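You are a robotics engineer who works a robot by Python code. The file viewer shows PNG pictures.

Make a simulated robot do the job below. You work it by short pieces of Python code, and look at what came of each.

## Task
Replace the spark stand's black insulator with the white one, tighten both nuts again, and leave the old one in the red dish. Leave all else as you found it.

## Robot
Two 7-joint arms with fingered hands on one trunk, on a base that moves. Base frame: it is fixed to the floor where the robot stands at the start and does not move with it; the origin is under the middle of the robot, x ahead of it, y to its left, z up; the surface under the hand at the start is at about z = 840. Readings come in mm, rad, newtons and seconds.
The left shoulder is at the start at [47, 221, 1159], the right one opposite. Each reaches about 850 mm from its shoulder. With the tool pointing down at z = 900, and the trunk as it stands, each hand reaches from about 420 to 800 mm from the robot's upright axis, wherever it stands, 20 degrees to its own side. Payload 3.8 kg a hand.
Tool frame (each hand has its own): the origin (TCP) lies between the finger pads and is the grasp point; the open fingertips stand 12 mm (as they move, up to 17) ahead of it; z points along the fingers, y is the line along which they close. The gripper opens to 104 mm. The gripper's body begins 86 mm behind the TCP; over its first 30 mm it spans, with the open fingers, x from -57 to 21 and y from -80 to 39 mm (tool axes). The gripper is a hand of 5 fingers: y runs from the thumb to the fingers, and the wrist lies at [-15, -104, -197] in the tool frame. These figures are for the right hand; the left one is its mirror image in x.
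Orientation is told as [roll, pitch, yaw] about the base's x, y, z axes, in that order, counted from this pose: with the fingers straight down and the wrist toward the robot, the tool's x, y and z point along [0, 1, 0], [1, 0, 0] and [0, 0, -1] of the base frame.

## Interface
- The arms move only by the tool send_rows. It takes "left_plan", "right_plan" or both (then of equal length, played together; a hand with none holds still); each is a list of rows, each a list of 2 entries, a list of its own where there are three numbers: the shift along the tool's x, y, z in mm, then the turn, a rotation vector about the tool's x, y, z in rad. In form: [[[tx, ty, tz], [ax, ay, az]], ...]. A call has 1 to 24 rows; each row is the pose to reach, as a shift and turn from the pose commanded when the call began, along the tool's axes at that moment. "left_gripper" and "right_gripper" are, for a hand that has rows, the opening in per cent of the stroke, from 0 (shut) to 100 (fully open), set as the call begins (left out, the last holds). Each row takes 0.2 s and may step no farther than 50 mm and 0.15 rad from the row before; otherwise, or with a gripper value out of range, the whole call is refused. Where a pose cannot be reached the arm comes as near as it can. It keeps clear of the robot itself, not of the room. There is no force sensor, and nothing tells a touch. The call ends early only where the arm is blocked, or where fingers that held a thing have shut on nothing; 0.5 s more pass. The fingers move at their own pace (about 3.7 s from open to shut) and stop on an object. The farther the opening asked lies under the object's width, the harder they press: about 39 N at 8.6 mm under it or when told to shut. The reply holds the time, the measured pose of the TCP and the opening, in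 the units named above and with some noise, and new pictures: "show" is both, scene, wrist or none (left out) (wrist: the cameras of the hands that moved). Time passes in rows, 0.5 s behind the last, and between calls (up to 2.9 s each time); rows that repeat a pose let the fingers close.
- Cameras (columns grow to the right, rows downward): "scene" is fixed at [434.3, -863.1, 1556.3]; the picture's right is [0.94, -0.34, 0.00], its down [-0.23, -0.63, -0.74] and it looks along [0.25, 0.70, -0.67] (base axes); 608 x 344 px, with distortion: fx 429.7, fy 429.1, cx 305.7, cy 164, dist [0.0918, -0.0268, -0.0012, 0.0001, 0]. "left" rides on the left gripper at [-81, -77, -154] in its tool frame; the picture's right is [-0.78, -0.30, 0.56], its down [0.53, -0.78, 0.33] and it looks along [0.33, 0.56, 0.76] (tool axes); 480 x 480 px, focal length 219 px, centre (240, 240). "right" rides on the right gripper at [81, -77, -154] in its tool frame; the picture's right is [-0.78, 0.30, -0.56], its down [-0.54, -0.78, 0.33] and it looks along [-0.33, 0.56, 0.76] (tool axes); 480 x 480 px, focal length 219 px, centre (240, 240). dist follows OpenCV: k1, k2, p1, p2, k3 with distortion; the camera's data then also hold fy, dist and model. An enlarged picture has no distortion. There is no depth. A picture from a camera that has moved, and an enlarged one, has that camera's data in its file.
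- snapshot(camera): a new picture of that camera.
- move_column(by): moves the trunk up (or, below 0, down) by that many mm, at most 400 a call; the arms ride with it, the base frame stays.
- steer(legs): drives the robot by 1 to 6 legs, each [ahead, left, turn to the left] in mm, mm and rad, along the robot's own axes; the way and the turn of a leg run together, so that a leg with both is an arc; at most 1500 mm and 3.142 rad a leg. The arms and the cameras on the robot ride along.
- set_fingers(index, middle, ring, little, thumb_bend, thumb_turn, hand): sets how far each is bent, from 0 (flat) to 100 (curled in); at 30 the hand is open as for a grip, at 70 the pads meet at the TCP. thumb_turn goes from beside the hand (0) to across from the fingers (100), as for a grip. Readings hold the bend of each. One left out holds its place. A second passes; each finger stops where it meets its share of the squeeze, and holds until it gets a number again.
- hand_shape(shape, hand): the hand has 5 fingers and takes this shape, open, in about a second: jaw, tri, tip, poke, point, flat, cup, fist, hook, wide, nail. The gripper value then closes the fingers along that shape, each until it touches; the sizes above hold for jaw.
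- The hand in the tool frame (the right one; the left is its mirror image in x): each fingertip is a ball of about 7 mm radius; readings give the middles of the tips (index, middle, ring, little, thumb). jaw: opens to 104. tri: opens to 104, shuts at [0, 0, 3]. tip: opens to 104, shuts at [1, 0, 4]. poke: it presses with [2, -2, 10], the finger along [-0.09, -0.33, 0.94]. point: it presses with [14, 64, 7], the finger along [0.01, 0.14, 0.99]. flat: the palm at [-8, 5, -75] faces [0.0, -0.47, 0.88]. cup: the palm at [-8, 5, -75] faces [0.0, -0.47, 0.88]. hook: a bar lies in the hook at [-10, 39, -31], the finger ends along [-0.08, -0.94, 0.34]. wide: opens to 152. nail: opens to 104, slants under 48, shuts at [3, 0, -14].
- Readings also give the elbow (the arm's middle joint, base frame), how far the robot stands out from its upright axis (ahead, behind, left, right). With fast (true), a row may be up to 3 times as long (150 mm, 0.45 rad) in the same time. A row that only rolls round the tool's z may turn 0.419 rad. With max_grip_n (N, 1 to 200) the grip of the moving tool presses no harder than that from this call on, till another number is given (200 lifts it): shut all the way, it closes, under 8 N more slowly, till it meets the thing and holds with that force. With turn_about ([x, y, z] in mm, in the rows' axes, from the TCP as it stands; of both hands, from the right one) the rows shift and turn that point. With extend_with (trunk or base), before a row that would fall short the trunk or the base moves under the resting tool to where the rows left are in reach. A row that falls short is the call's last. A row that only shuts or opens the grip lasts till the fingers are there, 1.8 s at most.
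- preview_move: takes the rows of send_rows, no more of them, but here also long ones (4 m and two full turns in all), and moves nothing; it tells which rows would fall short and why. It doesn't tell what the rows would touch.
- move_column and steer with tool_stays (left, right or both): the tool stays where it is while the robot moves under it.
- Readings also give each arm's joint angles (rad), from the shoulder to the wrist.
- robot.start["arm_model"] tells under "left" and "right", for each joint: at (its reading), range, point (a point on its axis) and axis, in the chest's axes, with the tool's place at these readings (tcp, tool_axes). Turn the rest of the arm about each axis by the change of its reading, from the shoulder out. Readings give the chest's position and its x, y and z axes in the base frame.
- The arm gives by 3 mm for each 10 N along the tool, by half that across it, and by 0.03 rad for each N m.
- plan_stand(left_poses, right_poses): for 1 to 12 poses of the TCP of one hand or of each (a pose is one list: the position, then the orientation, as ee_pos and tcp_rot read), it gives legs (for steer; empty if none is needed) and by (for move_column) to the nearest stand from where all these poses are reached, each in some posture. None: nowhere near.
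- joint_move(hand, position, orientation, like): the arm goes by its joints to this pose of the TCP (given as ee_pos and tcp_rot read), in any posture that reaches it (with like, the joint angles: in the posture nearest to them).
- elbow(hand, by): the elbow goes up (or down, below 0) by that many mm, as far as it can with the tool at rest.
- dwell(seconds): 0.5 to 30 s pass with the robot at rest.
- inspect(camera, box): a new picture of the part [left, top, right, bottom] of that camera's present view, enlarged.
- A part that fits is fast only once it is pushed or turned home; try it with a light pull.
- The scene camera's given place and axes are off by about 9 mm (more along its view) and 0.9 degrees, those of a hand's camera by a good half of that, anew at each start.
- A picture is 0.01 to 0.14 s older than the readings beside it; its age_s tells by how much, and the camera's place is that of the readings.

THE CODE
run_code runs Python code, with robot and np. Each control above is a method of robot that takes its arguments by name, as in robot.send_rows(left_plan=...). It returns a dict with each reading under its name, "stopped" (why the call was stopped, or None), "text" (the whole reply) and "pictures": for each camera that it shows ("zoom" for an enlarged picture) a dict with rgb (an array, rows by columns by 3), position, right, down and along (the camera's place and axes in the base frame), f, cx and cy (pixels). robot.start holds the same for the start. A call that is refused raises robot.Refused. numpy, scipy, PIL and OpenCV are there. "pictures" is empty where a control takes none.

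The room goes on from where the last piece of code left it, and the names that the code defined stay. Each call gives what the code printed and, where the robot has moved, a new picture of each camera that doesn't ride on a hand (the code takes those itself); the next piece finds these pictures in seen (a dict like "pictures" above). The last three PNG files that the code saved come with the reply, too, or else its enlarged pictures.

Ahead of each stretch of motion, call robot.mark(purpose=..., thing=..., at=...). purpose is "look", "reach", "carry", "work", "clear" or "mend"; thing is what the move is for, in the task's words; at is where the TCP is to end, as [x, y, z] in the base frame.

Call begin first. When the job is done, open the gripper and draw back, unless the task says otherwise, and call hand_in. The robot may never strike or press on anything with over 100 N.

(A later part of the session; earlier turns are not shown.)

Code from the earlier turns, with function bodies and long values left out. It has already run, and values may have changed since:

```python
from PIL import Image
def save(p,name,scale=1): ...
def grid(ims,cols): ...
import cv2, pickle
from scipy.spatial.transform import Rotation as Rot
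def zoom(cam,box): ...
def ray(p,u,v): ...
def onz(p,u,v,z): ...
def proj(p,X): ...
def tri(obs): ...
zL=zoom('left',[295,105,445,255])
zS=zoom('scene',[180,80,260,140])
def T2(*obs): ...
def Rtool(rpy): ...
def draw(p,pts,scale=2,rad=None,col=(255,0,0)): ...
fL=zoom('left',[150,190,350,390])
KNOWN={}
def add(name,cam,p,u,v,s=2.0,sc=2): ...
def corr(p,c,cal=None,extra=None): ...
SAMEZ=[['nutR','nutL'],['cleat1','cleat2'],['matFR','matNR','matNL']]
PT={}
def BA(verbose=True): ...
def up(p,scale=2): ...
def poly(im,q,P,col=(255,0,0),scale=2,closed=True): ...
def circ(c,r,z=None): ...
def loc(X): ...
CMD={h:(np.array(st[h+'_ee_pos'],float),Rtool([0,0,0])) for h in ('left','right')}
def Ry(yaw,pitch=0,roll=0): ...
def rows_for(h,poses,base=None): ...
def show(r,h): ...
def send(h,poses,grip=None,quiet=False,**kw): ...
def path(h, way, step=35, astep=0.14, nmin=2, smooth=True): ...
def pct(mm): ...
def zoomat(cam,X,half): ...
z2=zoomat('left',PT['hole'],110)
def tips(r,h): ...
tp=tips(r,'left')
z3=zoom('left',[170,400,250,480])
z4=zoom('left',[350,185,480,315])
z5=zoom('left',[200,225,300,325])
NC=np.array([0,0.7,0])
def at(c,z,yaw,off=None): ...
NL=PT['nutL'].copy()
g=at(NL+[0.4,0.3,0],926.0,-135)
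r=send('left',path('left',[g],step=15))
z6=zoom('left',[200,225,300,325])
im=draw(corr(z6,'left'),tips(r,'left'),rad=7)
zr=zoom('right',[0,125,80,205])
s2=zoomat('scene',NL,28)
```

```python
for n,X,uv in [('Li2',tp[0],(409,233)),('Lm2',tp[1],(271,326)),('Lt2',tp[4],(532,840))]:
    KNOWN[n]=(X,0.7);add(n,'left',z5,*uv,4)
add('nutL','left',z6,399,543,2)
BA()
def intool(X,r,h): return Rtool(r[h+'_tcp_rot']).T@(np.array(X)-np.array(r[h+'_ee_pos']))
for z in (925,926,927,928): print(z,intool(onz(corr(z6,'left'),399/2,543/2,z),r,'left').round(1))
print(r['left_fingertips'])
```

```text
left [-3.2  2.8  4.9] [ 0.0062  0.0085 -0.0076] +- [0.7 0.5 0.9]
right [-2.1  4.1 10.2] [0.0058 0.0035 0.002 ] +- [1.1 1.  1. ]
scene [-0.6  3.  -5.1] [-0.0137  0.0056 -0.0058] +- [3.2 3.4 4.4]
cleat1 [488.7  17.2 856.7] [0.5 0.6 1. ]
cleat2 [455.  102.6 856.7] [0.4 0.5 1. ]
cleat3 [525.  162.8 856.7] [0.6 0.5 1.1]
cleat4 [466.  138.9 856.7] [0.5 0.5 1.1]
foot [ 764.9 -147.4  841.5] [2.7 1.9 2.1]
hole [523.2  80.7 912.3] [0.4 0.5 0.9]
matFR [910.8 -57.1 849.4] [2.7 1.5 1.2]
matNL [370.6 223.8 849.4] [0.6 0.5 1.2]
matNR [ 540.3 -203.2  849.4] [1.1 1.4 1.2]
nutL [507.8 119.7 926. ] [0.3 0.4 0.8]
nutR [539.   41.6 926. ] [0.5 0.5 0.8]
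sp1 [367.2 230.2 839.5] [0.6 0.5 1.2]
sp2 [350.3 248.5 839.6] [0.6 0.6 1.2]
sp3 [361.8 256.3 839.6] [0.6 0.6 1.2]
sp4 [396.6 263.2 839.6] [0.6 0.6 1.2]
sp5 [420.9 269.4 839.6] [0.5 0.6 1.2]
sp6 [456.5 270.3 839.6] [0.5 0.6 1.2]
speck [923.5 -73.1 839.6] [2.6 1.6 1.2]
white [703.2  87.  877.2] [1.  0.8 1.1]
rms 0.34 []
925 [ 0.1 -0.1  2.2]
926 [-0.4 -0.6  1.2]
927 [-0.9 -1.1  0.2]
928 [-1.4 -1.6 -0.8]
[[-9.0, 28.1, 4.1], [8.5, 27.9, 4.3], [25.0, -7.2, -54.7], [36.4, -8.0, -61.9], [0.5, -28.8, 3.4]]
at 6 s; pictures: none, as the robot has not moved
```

```python
CMD['left']=(CMD['left'][0]+np.array([-1.0,-1.0,1.1]),CMD['left'][1])
NL=PT['nutL'].copy();NR=PT['nutR'].copy();NC=np.array([0,0.5,0])
g=at(NL,925.8,-135)
r=send('left',[g,g,g,g],grip=pct(14));print(r['left_fingertips'],r['left_bend'])
z7=zoom('left',[200,225,300,325]);save(z7,'a.png',2)
robot.mark(purpose='work',thing='left nut',at=list(map(float,g[0])))
angs=[-131,-124,-116]+list(np.arange(-108,45,8))+[45]
r=send('left',[at(NL,925.8+0.6*(a+135)/180,a) for a in angs]);print(r['text'])
z8=zoom('left',[200,225,300,325]);save(z8,'b.png',2)
s2=zoomat('scene',PT['hole'],35);save(s2,'c.png',2)
```

```text
7.5 None pos [511.8, 121.6, 925.3] rot [  -0.2   -0.2 -134.9] w 16.1 err [ 3.6  1.5 -0.5]
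[[-15.3, 11.4, 2.2], [15.3, 12.0, 1.4], [25.5, -7.2, -60.8], [35.9, -7.5, -67.6], [-3.2, -10.6, 1.1]] [66.0, 68.0, 99.0, 100.0, 63.0, 100.0]
12.9 None pos [505.4, 119.9, 927.1] rot [-0.1 -0.1 45.2] w 18.1 err [-2.1  0.5  0.7]
time: 12.9
left_ee_pos: [505.4, 119.9, 927.1]
left_tcp_rot: [-0.002, -0.002, 0.789]
left_grip_width: 18.1
left_shape: tri
left_bend: [63.0, 65.0, 100.0, 100.0, 62.0, 100.0]
left_fingertips: [[-7.7, 15.9, 3.1], [8.7, 13.6, 3.2], [25.3, -4.1, -66.3], [36.8, -5.6, -70.2], [0.2, -16.7, 2.0]]
left_joint angles: [1.288, 0.56, -1.229, 1.895, 0.632, -2.014, 1.817]
left_elbow: [291.2, 352.5, 1064.4]
right_ee_pos: [477.8, -136.2, 1043.9]
right_tcp_rot: [-0.001, -0.001, -0.002]
right_grip_width: 103.9
right_shape: jaw
right_bend: [30.0, 30.0, 30.0, 30.0, 30.0, 97.0]
right_fingertips: [[6.1, 57.8, 3.5], [-11.8, 59.0, 4.4], [-27.7, 59.1, -0.2], [-44.0, 57.2, -18.8], [0.3, -59.4, 1.7]]
right_joint angles: [1.564, 0.922, -1.162, 2.166, 1.066, -1.616, 1.136]
right_elbow: [245.6, -437.6, 1144.9]
left joints allow a turn about the tool's z of: [4.538, -1.222]
trunk travel left (down, up): [-236.0, 220.0]
robot x, y, heading: [-2.6, -3.0, -0.004]
stands out: [554.0, 316.0, 421.0, 507.0]
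chest position: [7.1, -0.1, 1164.7]
chest axes: [[0.9919, 0.0, -0.1271], [0.0, 1.0, 0.0], [0.1271, 0.0, 0.9919]]
at 13 s; pictures: scene, a.png, b.png, c.png
```

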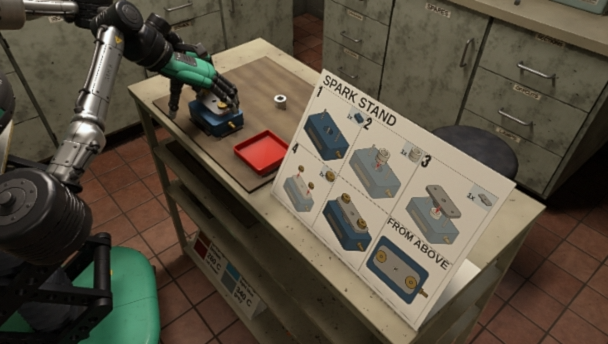

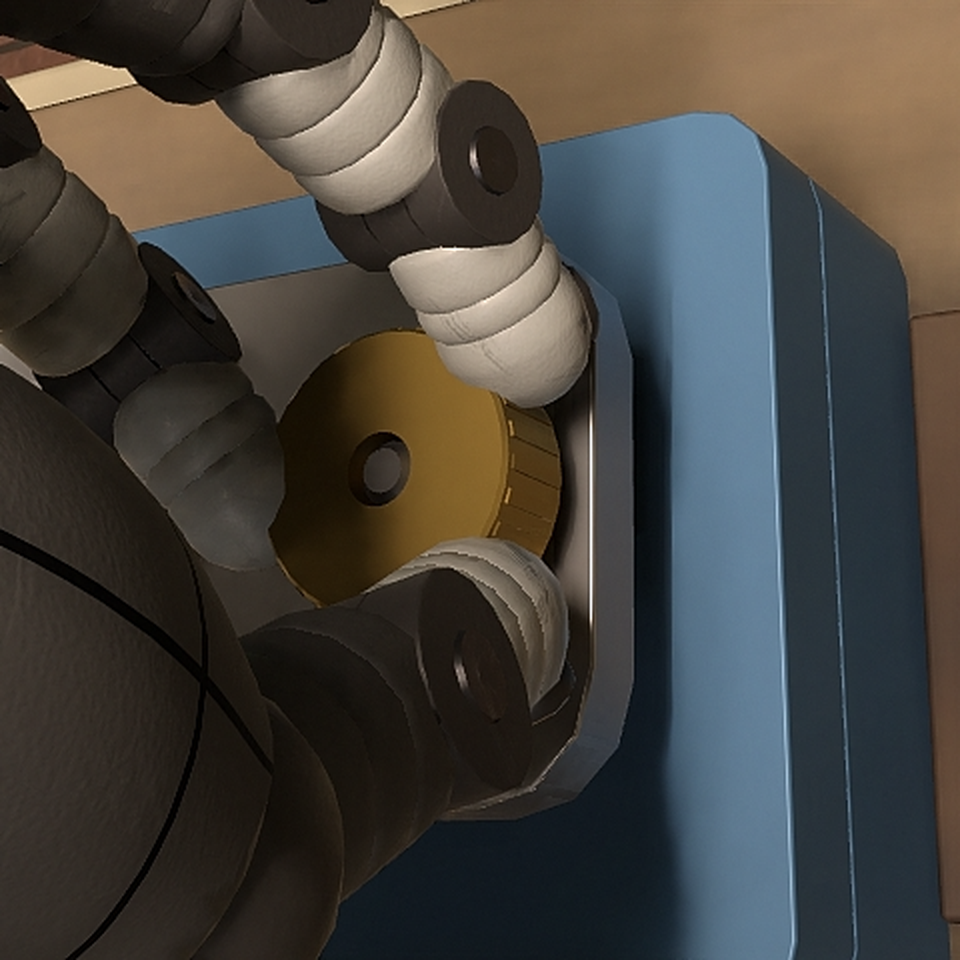

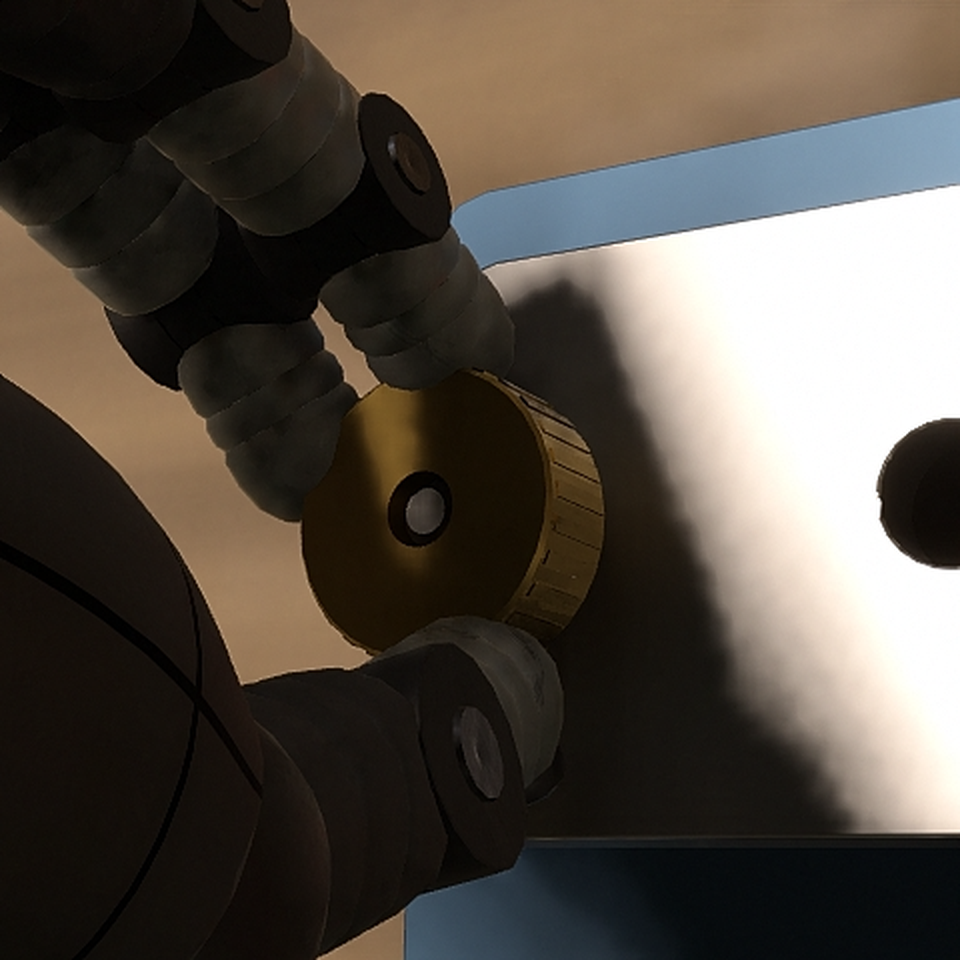

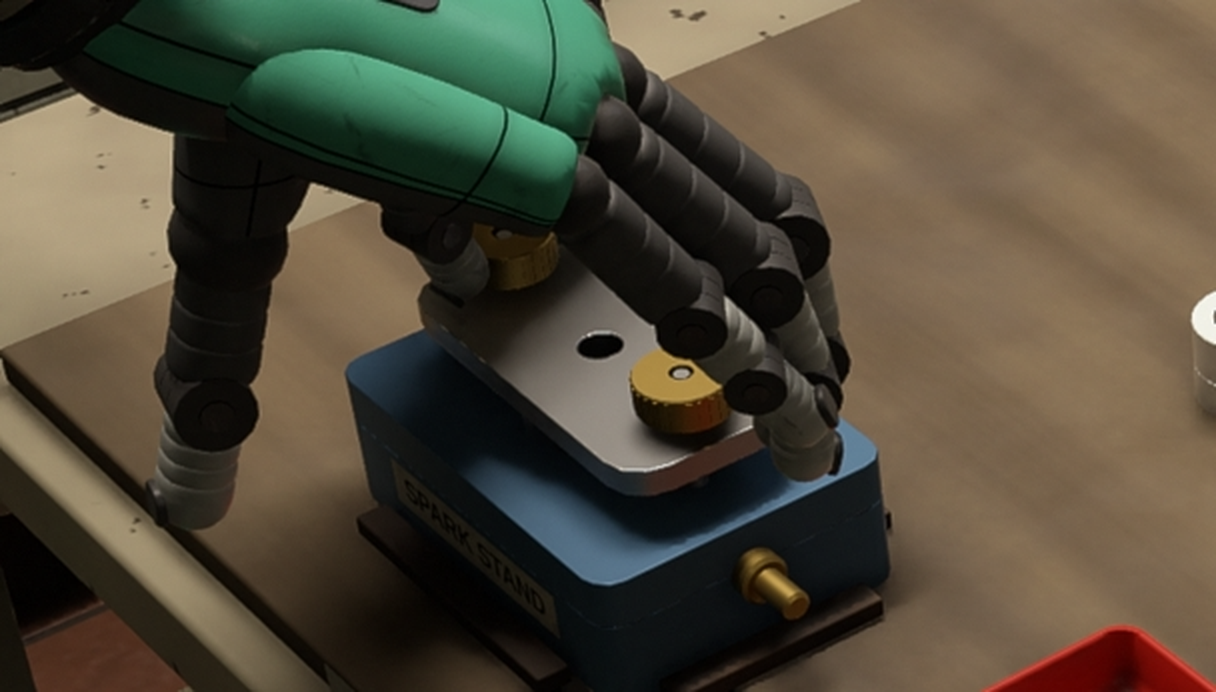

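```python
def crop(p,u,v,half,s,gamma=0.6):
    im=np.asarray(p['rgb']).astype('uint8');M=np.array([[s,0,-(u-half)*s+(s-1)/2],[0,s,-(v-half)*s+(s-1)/2]],float)
    o=cv2.warpAffine(im,M,(int(2*half*s),int(2*half*s)),flags=cv2.INTER_CUBIC)
    return (255*(o/255.)**gamma).astype('uint8')
A=[crop(z6,396/2,543/2,25,10),crop(z7,379/2,468/2,25,10),crop(z8,419/2,509/2,25,10)]
B=[crop(z6,396/2+20,543/2,100,2.5),crop(z7,379/2+20,468/2,100,2.5),crop(z8,419/2+20,509/2,100,2.5)]
Image.fromarray(grid(A+B,3)).save('a.png')
zS2=zoom('scene',[180,80,260,140])
Image.fromarray(grid([crop(zS,260,130,130,3,1),crop(zS2,260,130,130,3,1)],2)).save('b.png')
for z in (925,926,927): print(onz(corr(z8,'left'),423/2,511/2,z).round(1),onz(corr(z7,'left'),382/2,468/2,z).round(1))
```

```text
[506.8 119.4 925. ] [505.8 118.4 925. ]
[506.7 118.7 926. ] [505.8 119.2 926. ]
[506.7 118.  927. ] [505.9 119.9 927. ]
at 13 s; pictures: a.png, b.png
```

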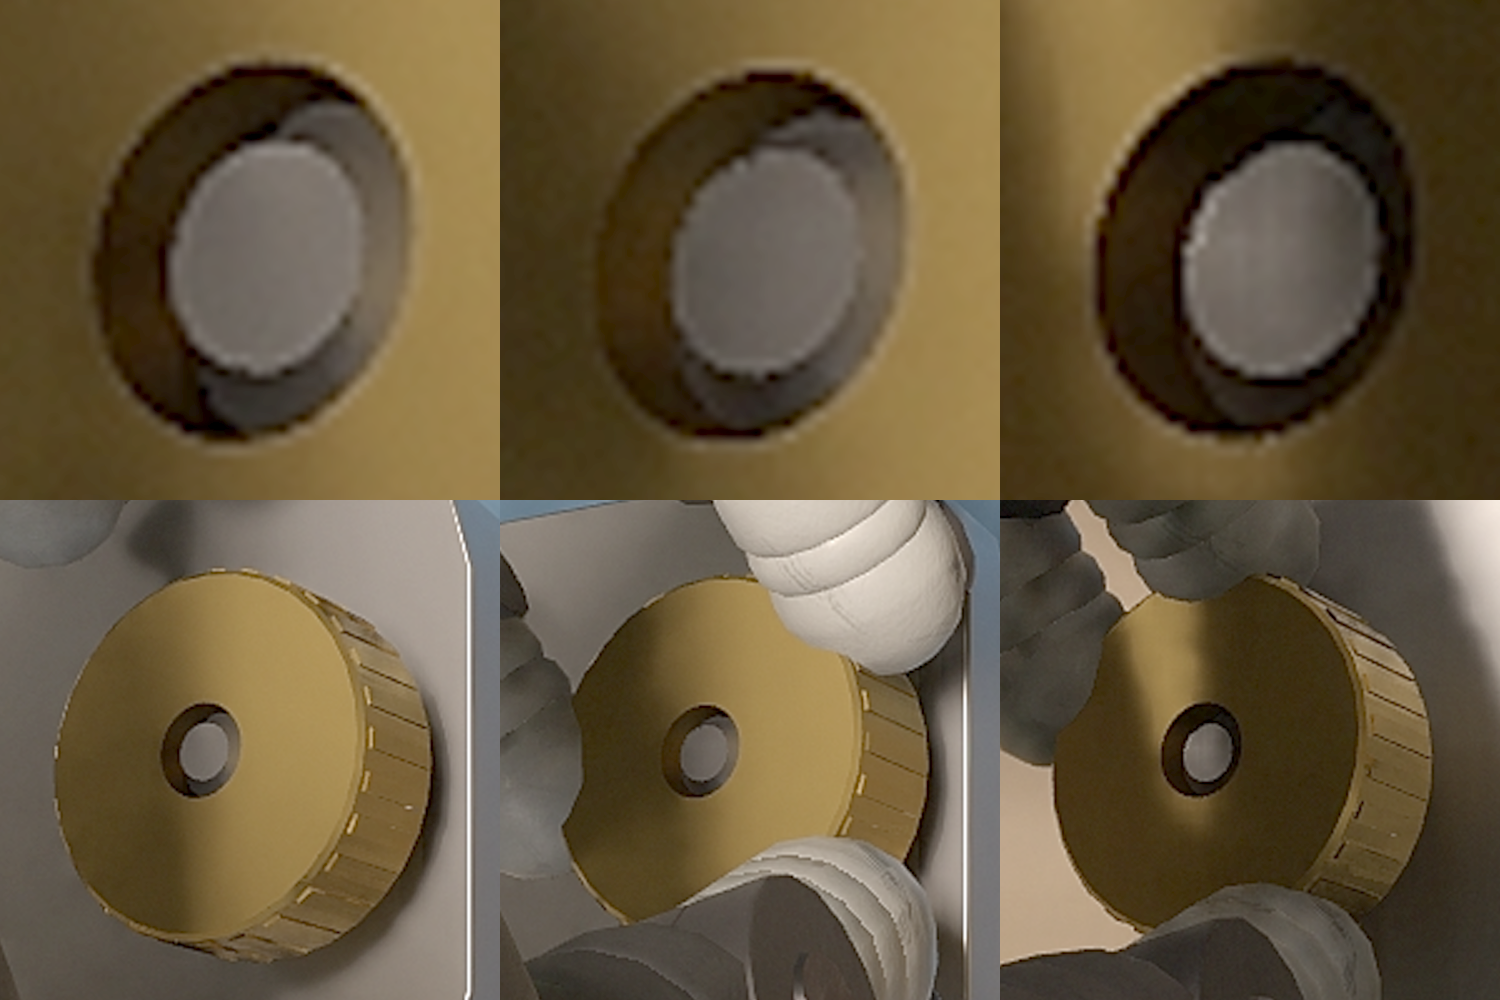

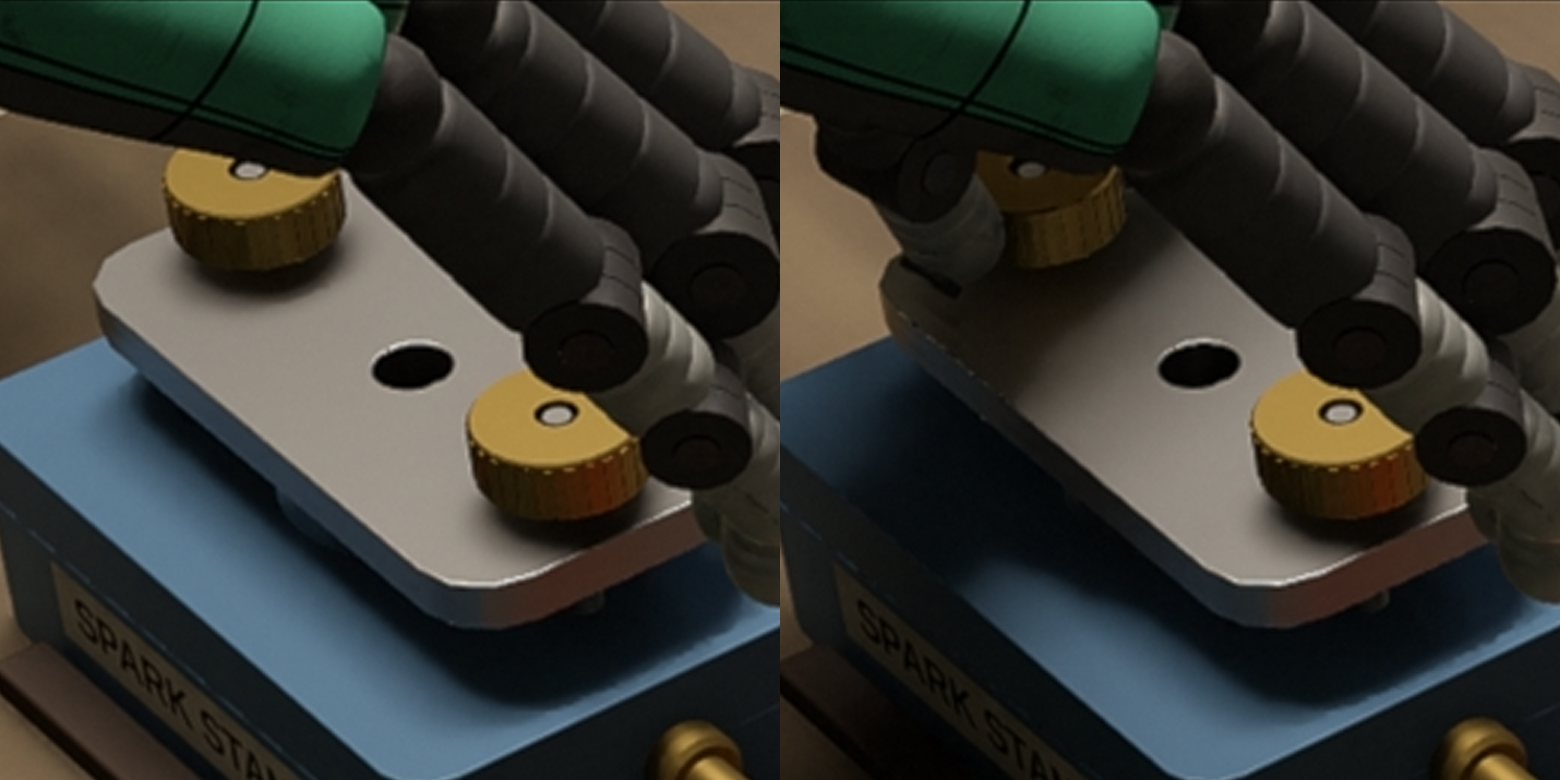

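```python
def sweep(a0,a1,mx=15):
    n=int(np.ceil(abs(a1-a0)/mx+1.5));w=np.ones(n)
    if n>=5: w[0]=w[-1]=0.45;w[1]=w[-2]=0.8
    return list(a0+(a1-a0)*np.cumsum(w)/w.sum())
NL=np.array([506.8,119.1,926.]);NC=np.array([0,0.8,0])
pl=[at(NL,926.4,a) for a in [45]+sweep(45,-180)]
print(robot.preview_move(left_plan=rows_for('left',pl))['text'])
try:
    r=send('left',pl,grip=pct(38))
except robot.Refused as e:
    print('refused',e);raise
z9=zoom('left',[200,225,300,325]);save(z9,'a.png',2);print(r['left_joint angles'],r['left_elbow'])
```

```text
left hand would fall short: row 15, 16, 17, 18 (row 15: joint 3, 7 at its end (1 is at the shoulder); short by 2.0 mm and 1.326 rad; another posture of the arm reaches the last pose; with extend_with the robot looks for a place from which the rows are in reach)
left fingertips at the last pose, as now bent (base frame): [[492.0, 128.0, 923.0], [494.0, 111.0, 923.0], [512.0, 95.0, 992.0], [513.0, 83.0, 996.0], [525.0, 119.0, 924.0]]
17.0 None pos [506.9, 119.2, 927.0] rot [4.000e-01 1.000e-01 1.799e+02] w 40.0 err [-0.7  0.1  0.6]
[1.672, 0.307, -1.635, 0.962, 2.009, -1.998, -2.414] [333.1, 279.0, 1152.1]
at 17 s; pictures: scene, a.png
```

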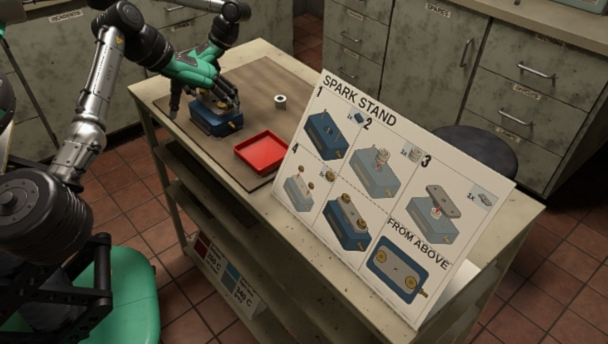

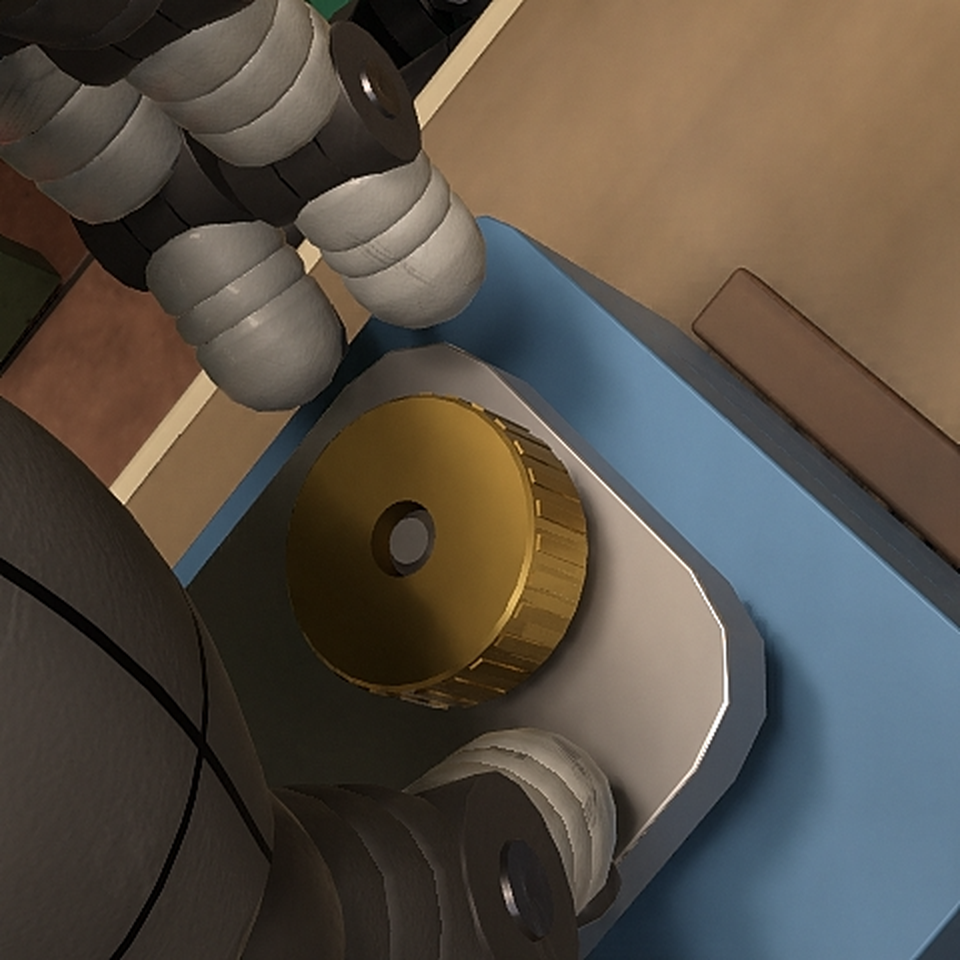

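```python
def rows_for(h,poses,base=None):
    p0,R_0=base or CMD[h];out=[];prev=np.zeros(3)
    for p,R in poses:
        v=Rot.from_matrix(R_0.T@R).as_rotvec();n=np.linalg.norm(v)
        if n>1e-6:
            c=[v,v-2*np.pi*v/n];v=min(c,key=lambda a:np.linalg.norm(a-prev))
        prev=v;out.append([list(map(float,R_0.T@(np.array(p)-p0))),list(map(float,v))])
    return out
ZB=[200,235,280,315]
print(onz(corr(z9,'left'),409/2,540/2,926).round(1))
g=at(NL,926.0,-180)
pl=[at(NL,926.0+1.5*(a+180)/270,a) for a in sweep(-180,90)]
print(len(pl),robot.preview_move(left_plan=rows_for('left',pl))['text'][:200])
r=send('left',[g],grip=pct(14),max_grip_n=12);print(r['left_fingertips'],r['left_bend'])
za=zoom('left',ZB);save(za,'a.png',2)
```

```text
[509.6 119.  926. ]
20 every row is in reach
left fingertips at the last pose, as now bent (base frame): [[515.0, 145.0, 924.0], [498.0, 145.0, 924.0], [482.0, 112.0, 984.0], [471.0, 111.0, 990.0], [507.0, 92.0, 925.0]]
18.3 None pos [508.9, 120.3, 926.2] rot [   0.2    0.  -179.9] w 22.1 err [1.3 1.2 0.2]
[[-7.5, 14.7, 3.0], [9.0, 15.5, 2.5], [24.6, -6.8, -61.0], [36.7, -7.8, -67.0], [0.5, -18.0, 2.6]] [64.0, 64.0, 99.0, 100.0, 61.0, 100.0]
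at 18 s; pictures: scene, a.png
```

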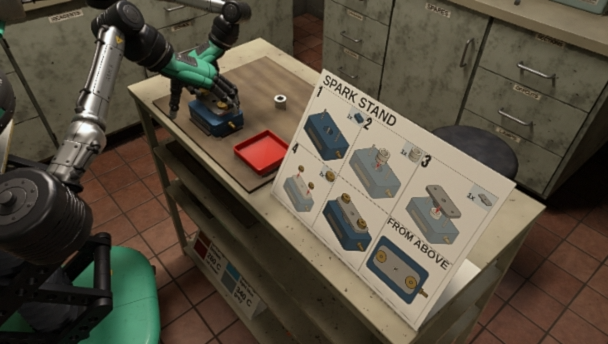

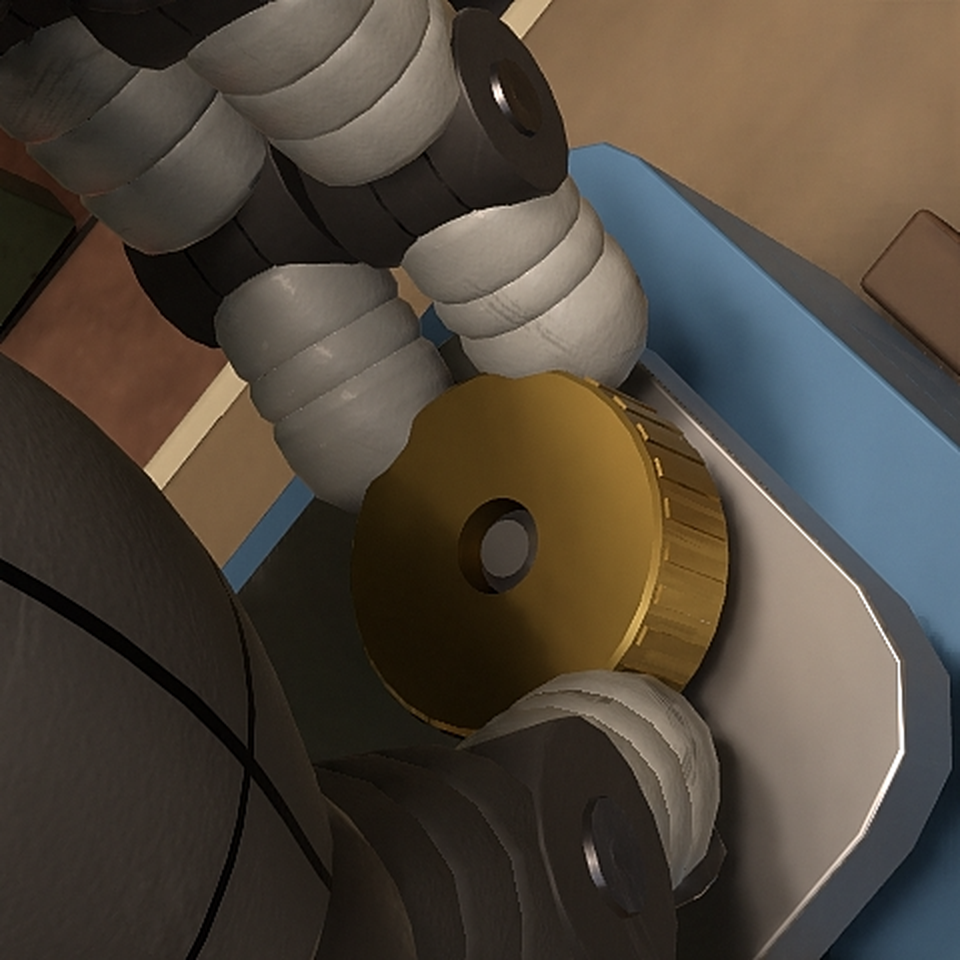

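```python
def gray(p): return cv2.cvtColor(np.asarray(p['rgb']).astype('uint8'),cv2.COLOR_RGB2GRAY).astype('float32')
def track(pa,pb,u,v,h=14,s=10):
    A=cv2.resize(gray(pa),None,fx=4,fy=4,interpolation=cv2.INTER_CUBIC);B=cv2.resize(gray(pb),None,fx=4,fy=4,interpolation=cv2.INTER_CUBIC)
    u=int(u*4);v=int(v*4);h*=4;s*=4
    m=cv2.matchTemplate(B[v-h-s:v+h+s,u-h-s:u+h+s],A[v-h:v+h,u-h:u+h],cv2.TM_CCOEFF_NORMED)
    _,q,_,l=cv2.minMaxLoc(m);return (np.array(l)-s)/4,q
def standshift():
    p=zoom('scene',[180,80,260,140]);q=corr(zS,'scene');out=[]
    for n,u,v,z in [('Lcorner',250/2,275/2,891),('nipple',745/2,530/2,878),('nutR',631/2,278/2,926),('Ncorner',537/2,520/2,891)]:
        d,c=track(zS,p,u,v,10 if n=='nutR' else 14);out.append((n,(onz(q,u+d[0],v+d[1],z)-onz(q,u,v,z))[:2].round(1).tolist(),round(c,2)))
    print(out);return p
p=standshift()
```

```text
[('Lcorner', [0.0, 0.8], 0.41), ('nipple', [0.8, 0.3], 1.0), ('nutR', [0.6, 0.2], 0.82), ('Ncorner', [0.9, 0.1], 1.0)]
at 18 s; pictures: 071_zoom.png
```

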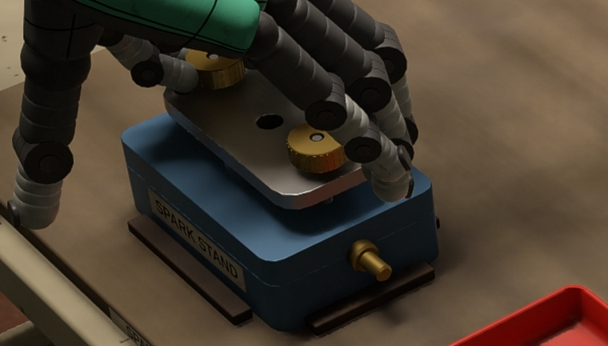

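```python
NL=np.array([508.2,119.5,926.]);NC=np.array([0.7,0,0])
pl=[at(NL,926.0+1.5*(a+180)/270,a) for a in sweep(-180,90)]
r=send('left',pl);print(r['left_fingertips'],r['left_joint angles'],r['left_elbow'])
zb=zoom('left',ZB);save(zb,'a.png',2)
p=standshift();save(p,'b.png',2)
```

```text
22.7 None pos [509.2, 119.5, 926.4] rot [-0.2 -0.6 89.9] w 21.1 err [ 0.3  0.  -1.1]
[[-7.5, 14.7, 3.0], [9.0, 15.5, 2.5], [25.1, -3.8, -65.7], [37.1, -5.2, -71.0], [1.2, -17.8, 2.4]] [1.943, 0.304, -1.983, 1.504, 1.546, -1.85, 2.686] [330.3, 282.2, 1217.3]
[('Lcorner', [0.6, 8.2], -0.09), ('nipple', [1.0, 0.4], 1.0), ('nutR', [0.6, 0.2], 0.88), ('Ncorner', [0.9, 0.2], 1.0)]
at 23 s; pictures: scene, a.png, b.png
```

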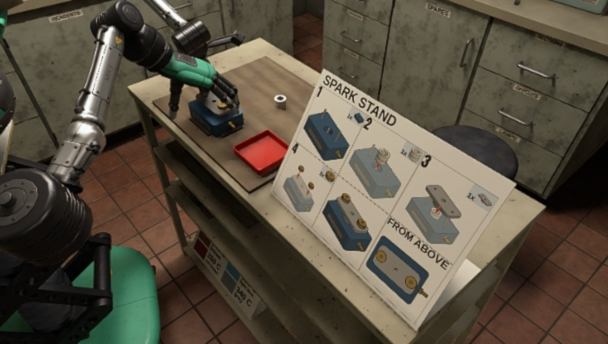

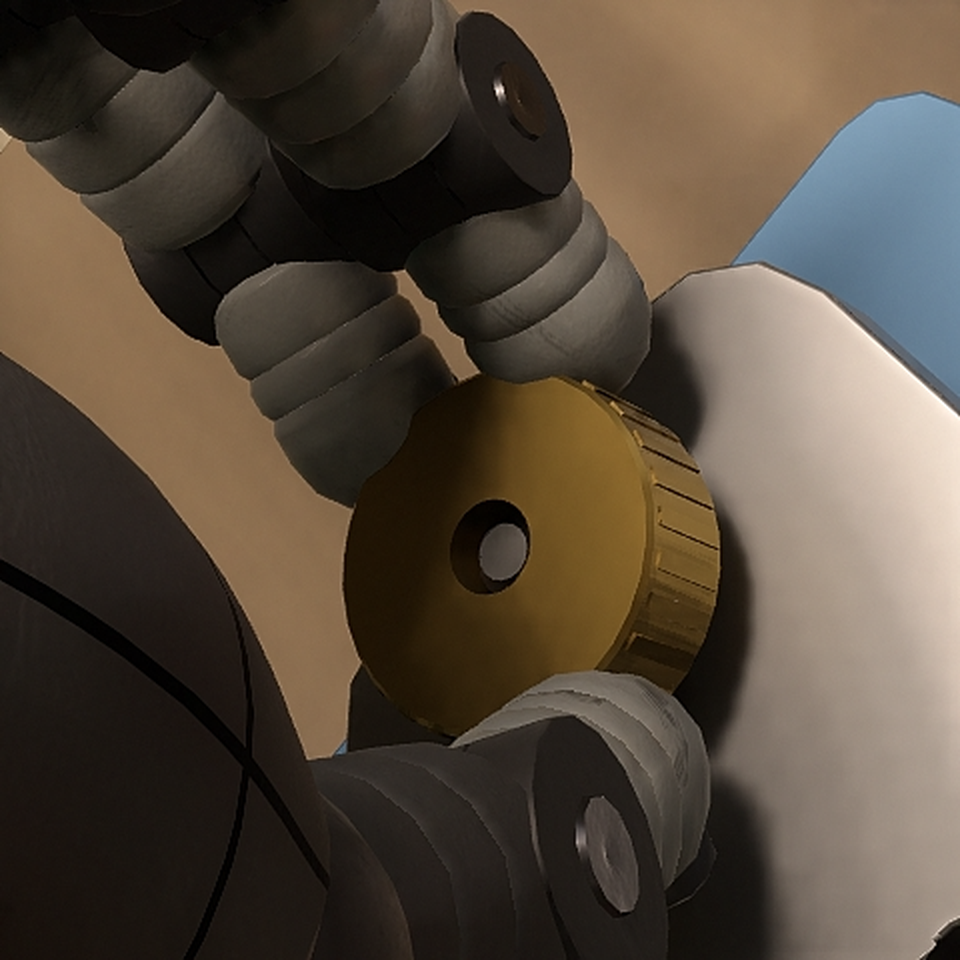

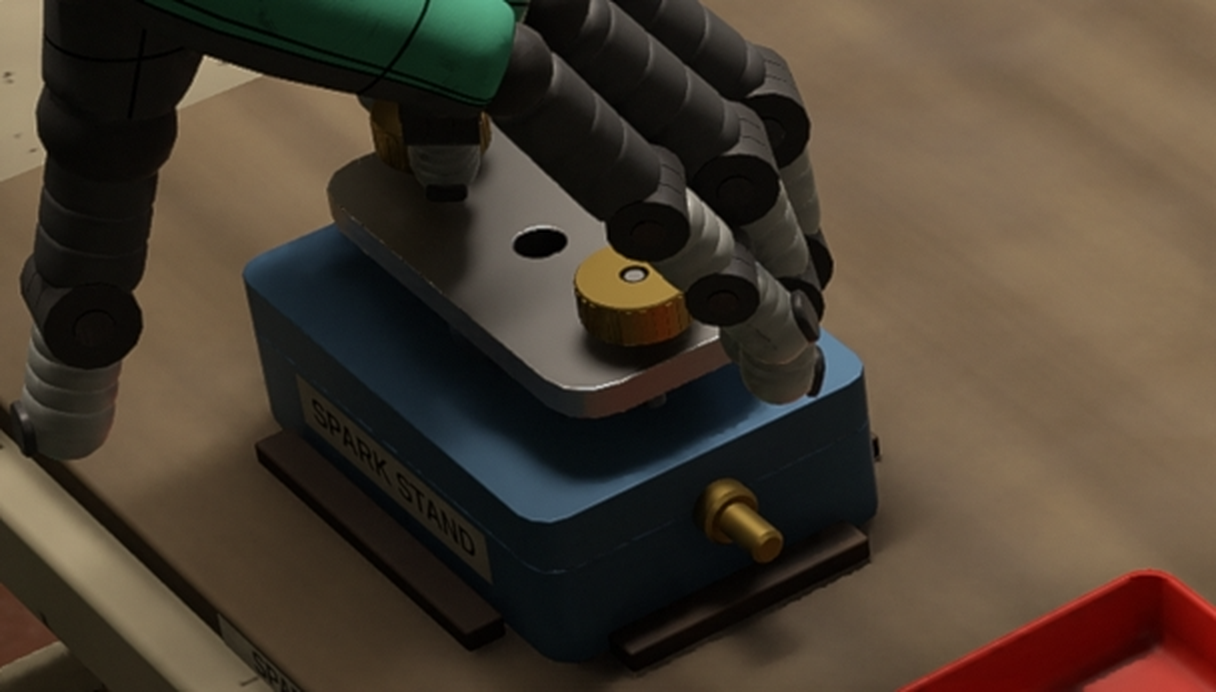

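```python
A0,A1=-180,90
def wind(c,z0,z1,a0,a1,op=37):
    pl=[CMD['left']]+[at(c,z0+(z1-z0)*(a-a0)/(a1-a0),a) for a in sweep(a0,a1,16)]
    return send('left',pl,grip=pct(op))
def turn(c,z0,z1,a0,a1,F=12,mx=15):
    pl=[CMD['left']]+[at(c,z0+(z1-z0)*(a-a0)/(a1-a0),a) for a in sweep(a0,a1,mx)]
    r=send('left',pl,grip=pct(14),max_grip_n=F);print('   tips',[r['left_fingertips'][i] for i in (0,1,4)]);return r
r=wind(NL,927.5,926.9,A1,A0);za=zoom('left',ZB)
r=turn(NL,926.9,929.2,A0,A1);zb=zoom('left',ZB)
Image.fromarray(grid([up(za),up(zb)],2)).save('a.png')
```

```text
28.0 None pos [508.9, 120.3, 925.7] rot [  0.2  -0.2 179.7] w 36.4 err [ 0.7  0.1 -1.2]
33.2 None pos [509.9, 118.4, 927.3] rot [ 0.1 -0.3 90.3] w 15.7 err [ 1.  -1.1 -1.9]
   tips [[-8.7, 14.3, 4.0], [9.1, 16.4, 3.4], [0.4, -18.1, 3.6]]
at 33 s; pictures: scene, a.png
```

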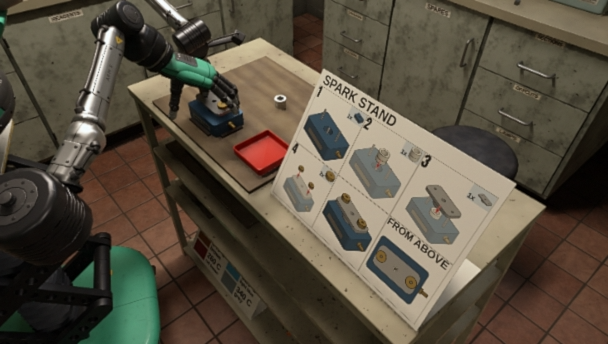

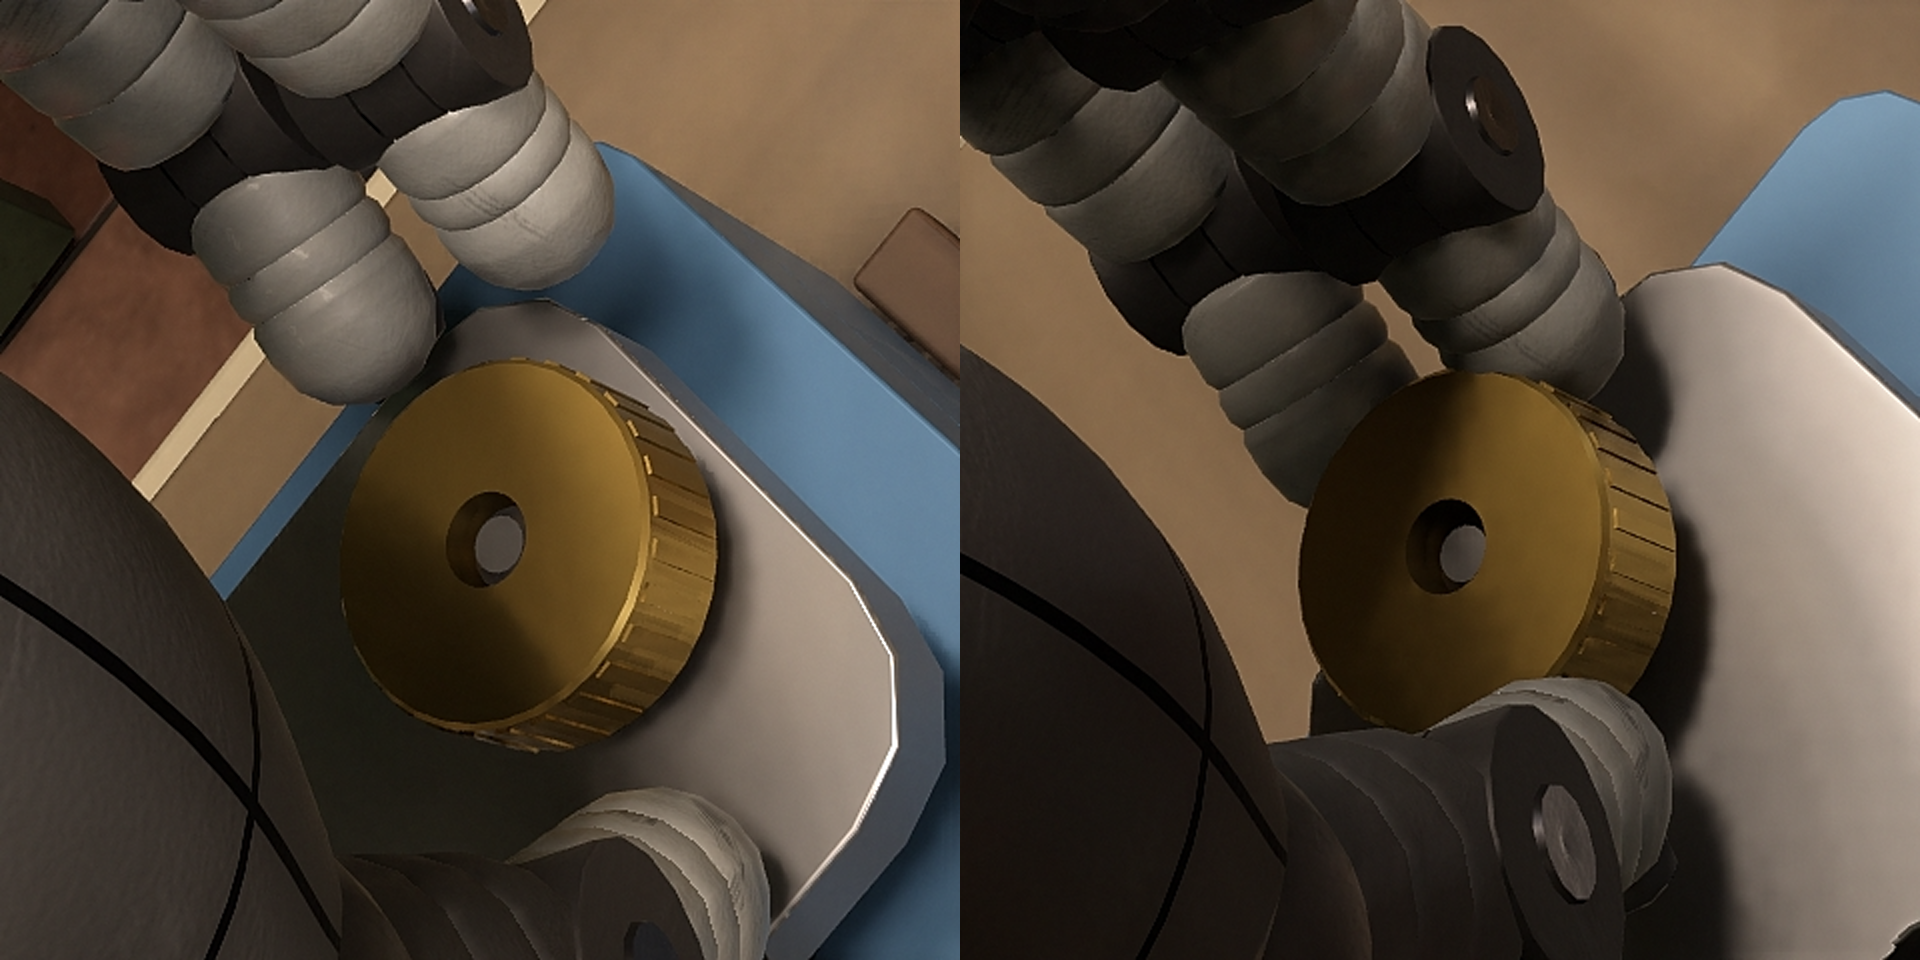

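```python
ends=[zb]
r=wind(NL,929.2,927.9,A1,A0);za=zoom('left',ZB)
r=turn(NL,927.9,930.4,A0,A1);zb=zoom('left',ZB);ends.append(zb)
Image.fromarray(grid([up(za),up(zb)],2)).save('a.png')
```

```text
38.7 None pos [508.0, 121.0, 928.1] rot [ 1.000e-01 -5.000e-01  1.799e+02] w 35.2 err [-0.2  0.8  0.2]
44.0 None pos [508.5, 120.1, 929.4] rot [-0.1 -0.2 90. ] w 16.8 err [-0.4  0.6 -1. ]
   tips [[-8.9, 14.9, 4.3], [9.5, 15.3, 4.4], [-0.6, -17.8, 2.9]]
at 44 s; pictures: scene, a.png
```

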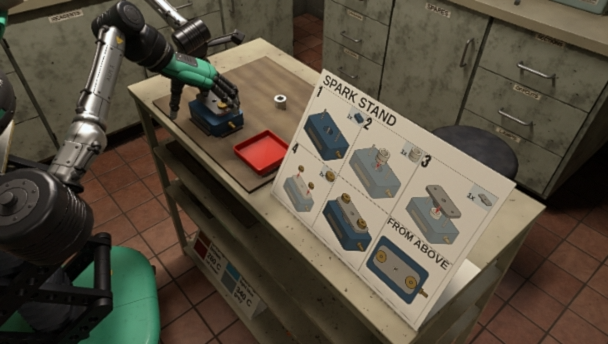

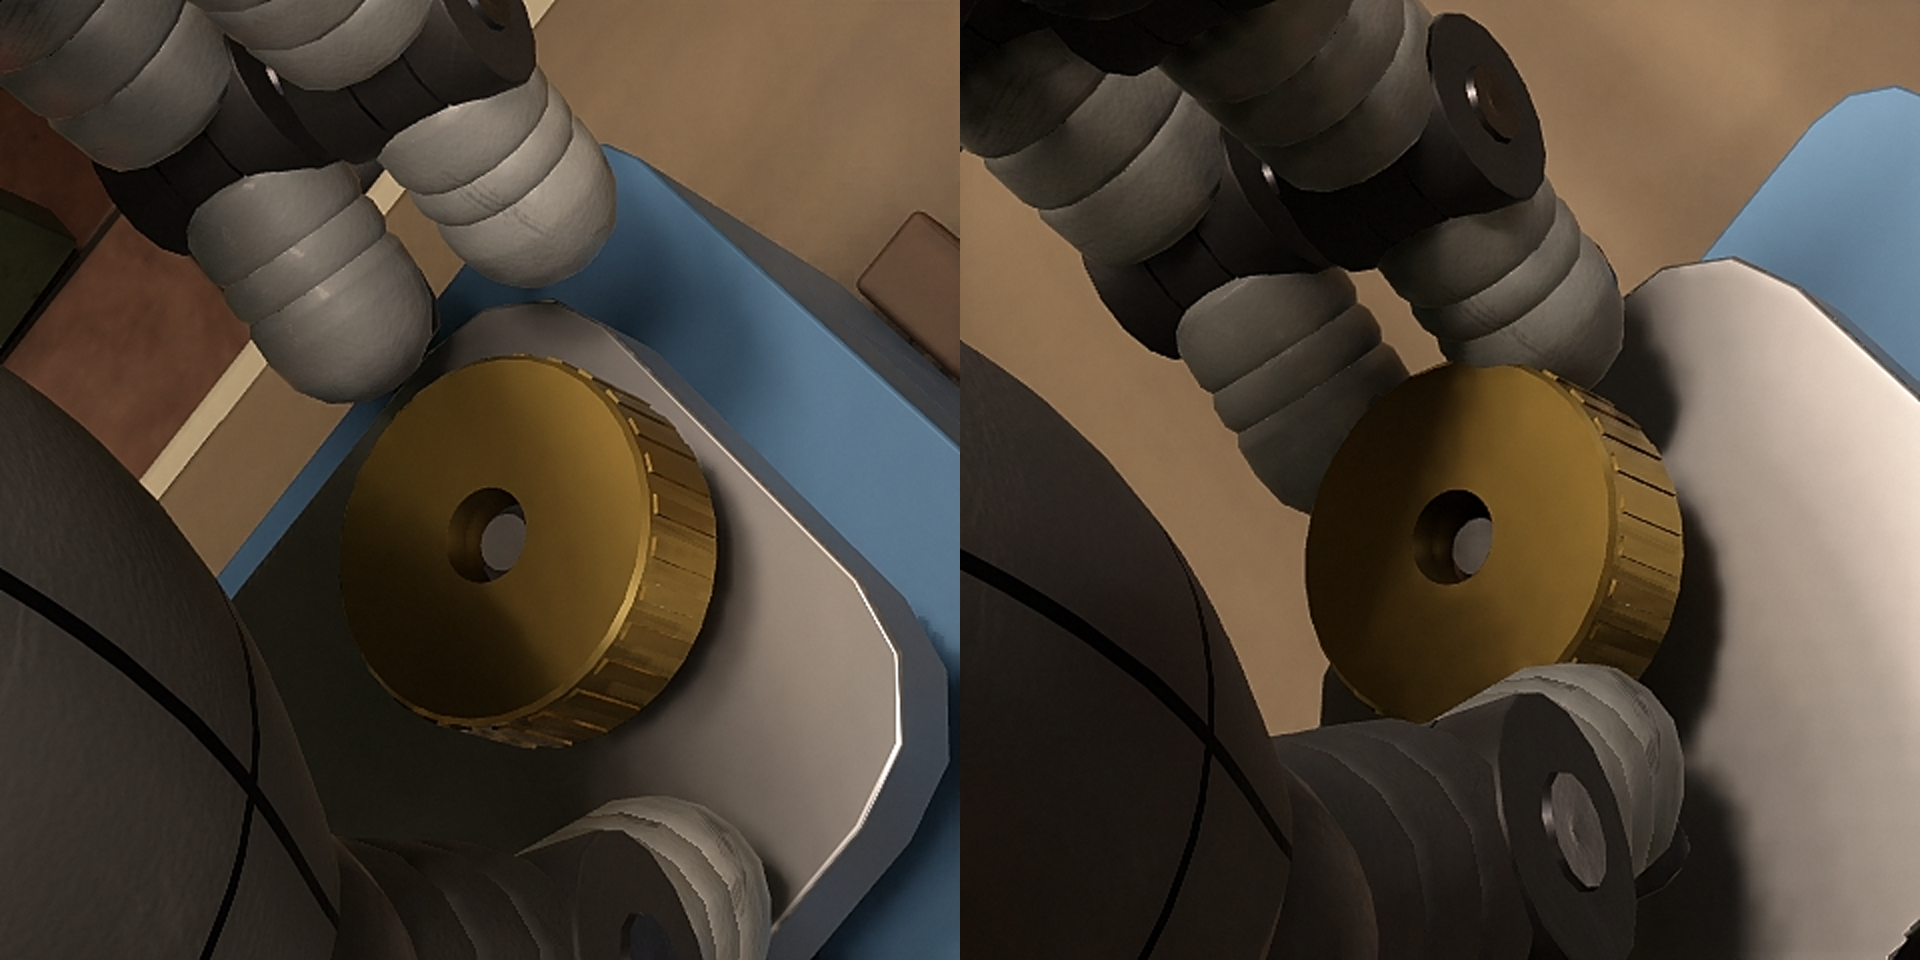

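```python
turnsL=2.75
def cyc(c,t):
    z=926.0+t
    wind(c,CMD['left'][0][2],z,A1,A0);za=zoom('left',ZB)
    r=turn(c,z,z+2.5,A0,A1);zb=zoom('left',ZB);ends.append(zb)
    return za,zb
za,zb=cyc(NL,turnsL);turnsL+=0.75
Image.fromarray(grid([up(za),up(zb)],2)).save('a.png')
```

```text
49.2 None pos [507.5, 121.4, 927.4] rot [ 3.000e-01 -1.000e-01  1.798e+02] w 36.2 err [-0.7  1.2 -1.4]
54.5 None pos [510.1, 117.0, 928.4] rot [ 0.  -0.2 89.8] w 20.3 err [ 1.2 -2.5 -2.9]
   tips [[-9.7, 15.6, 3.2], [8.7, 16.7, 3.0], [0.8, -16.4, 3.3]]
at 55 s; pictures: scene, a.png
```

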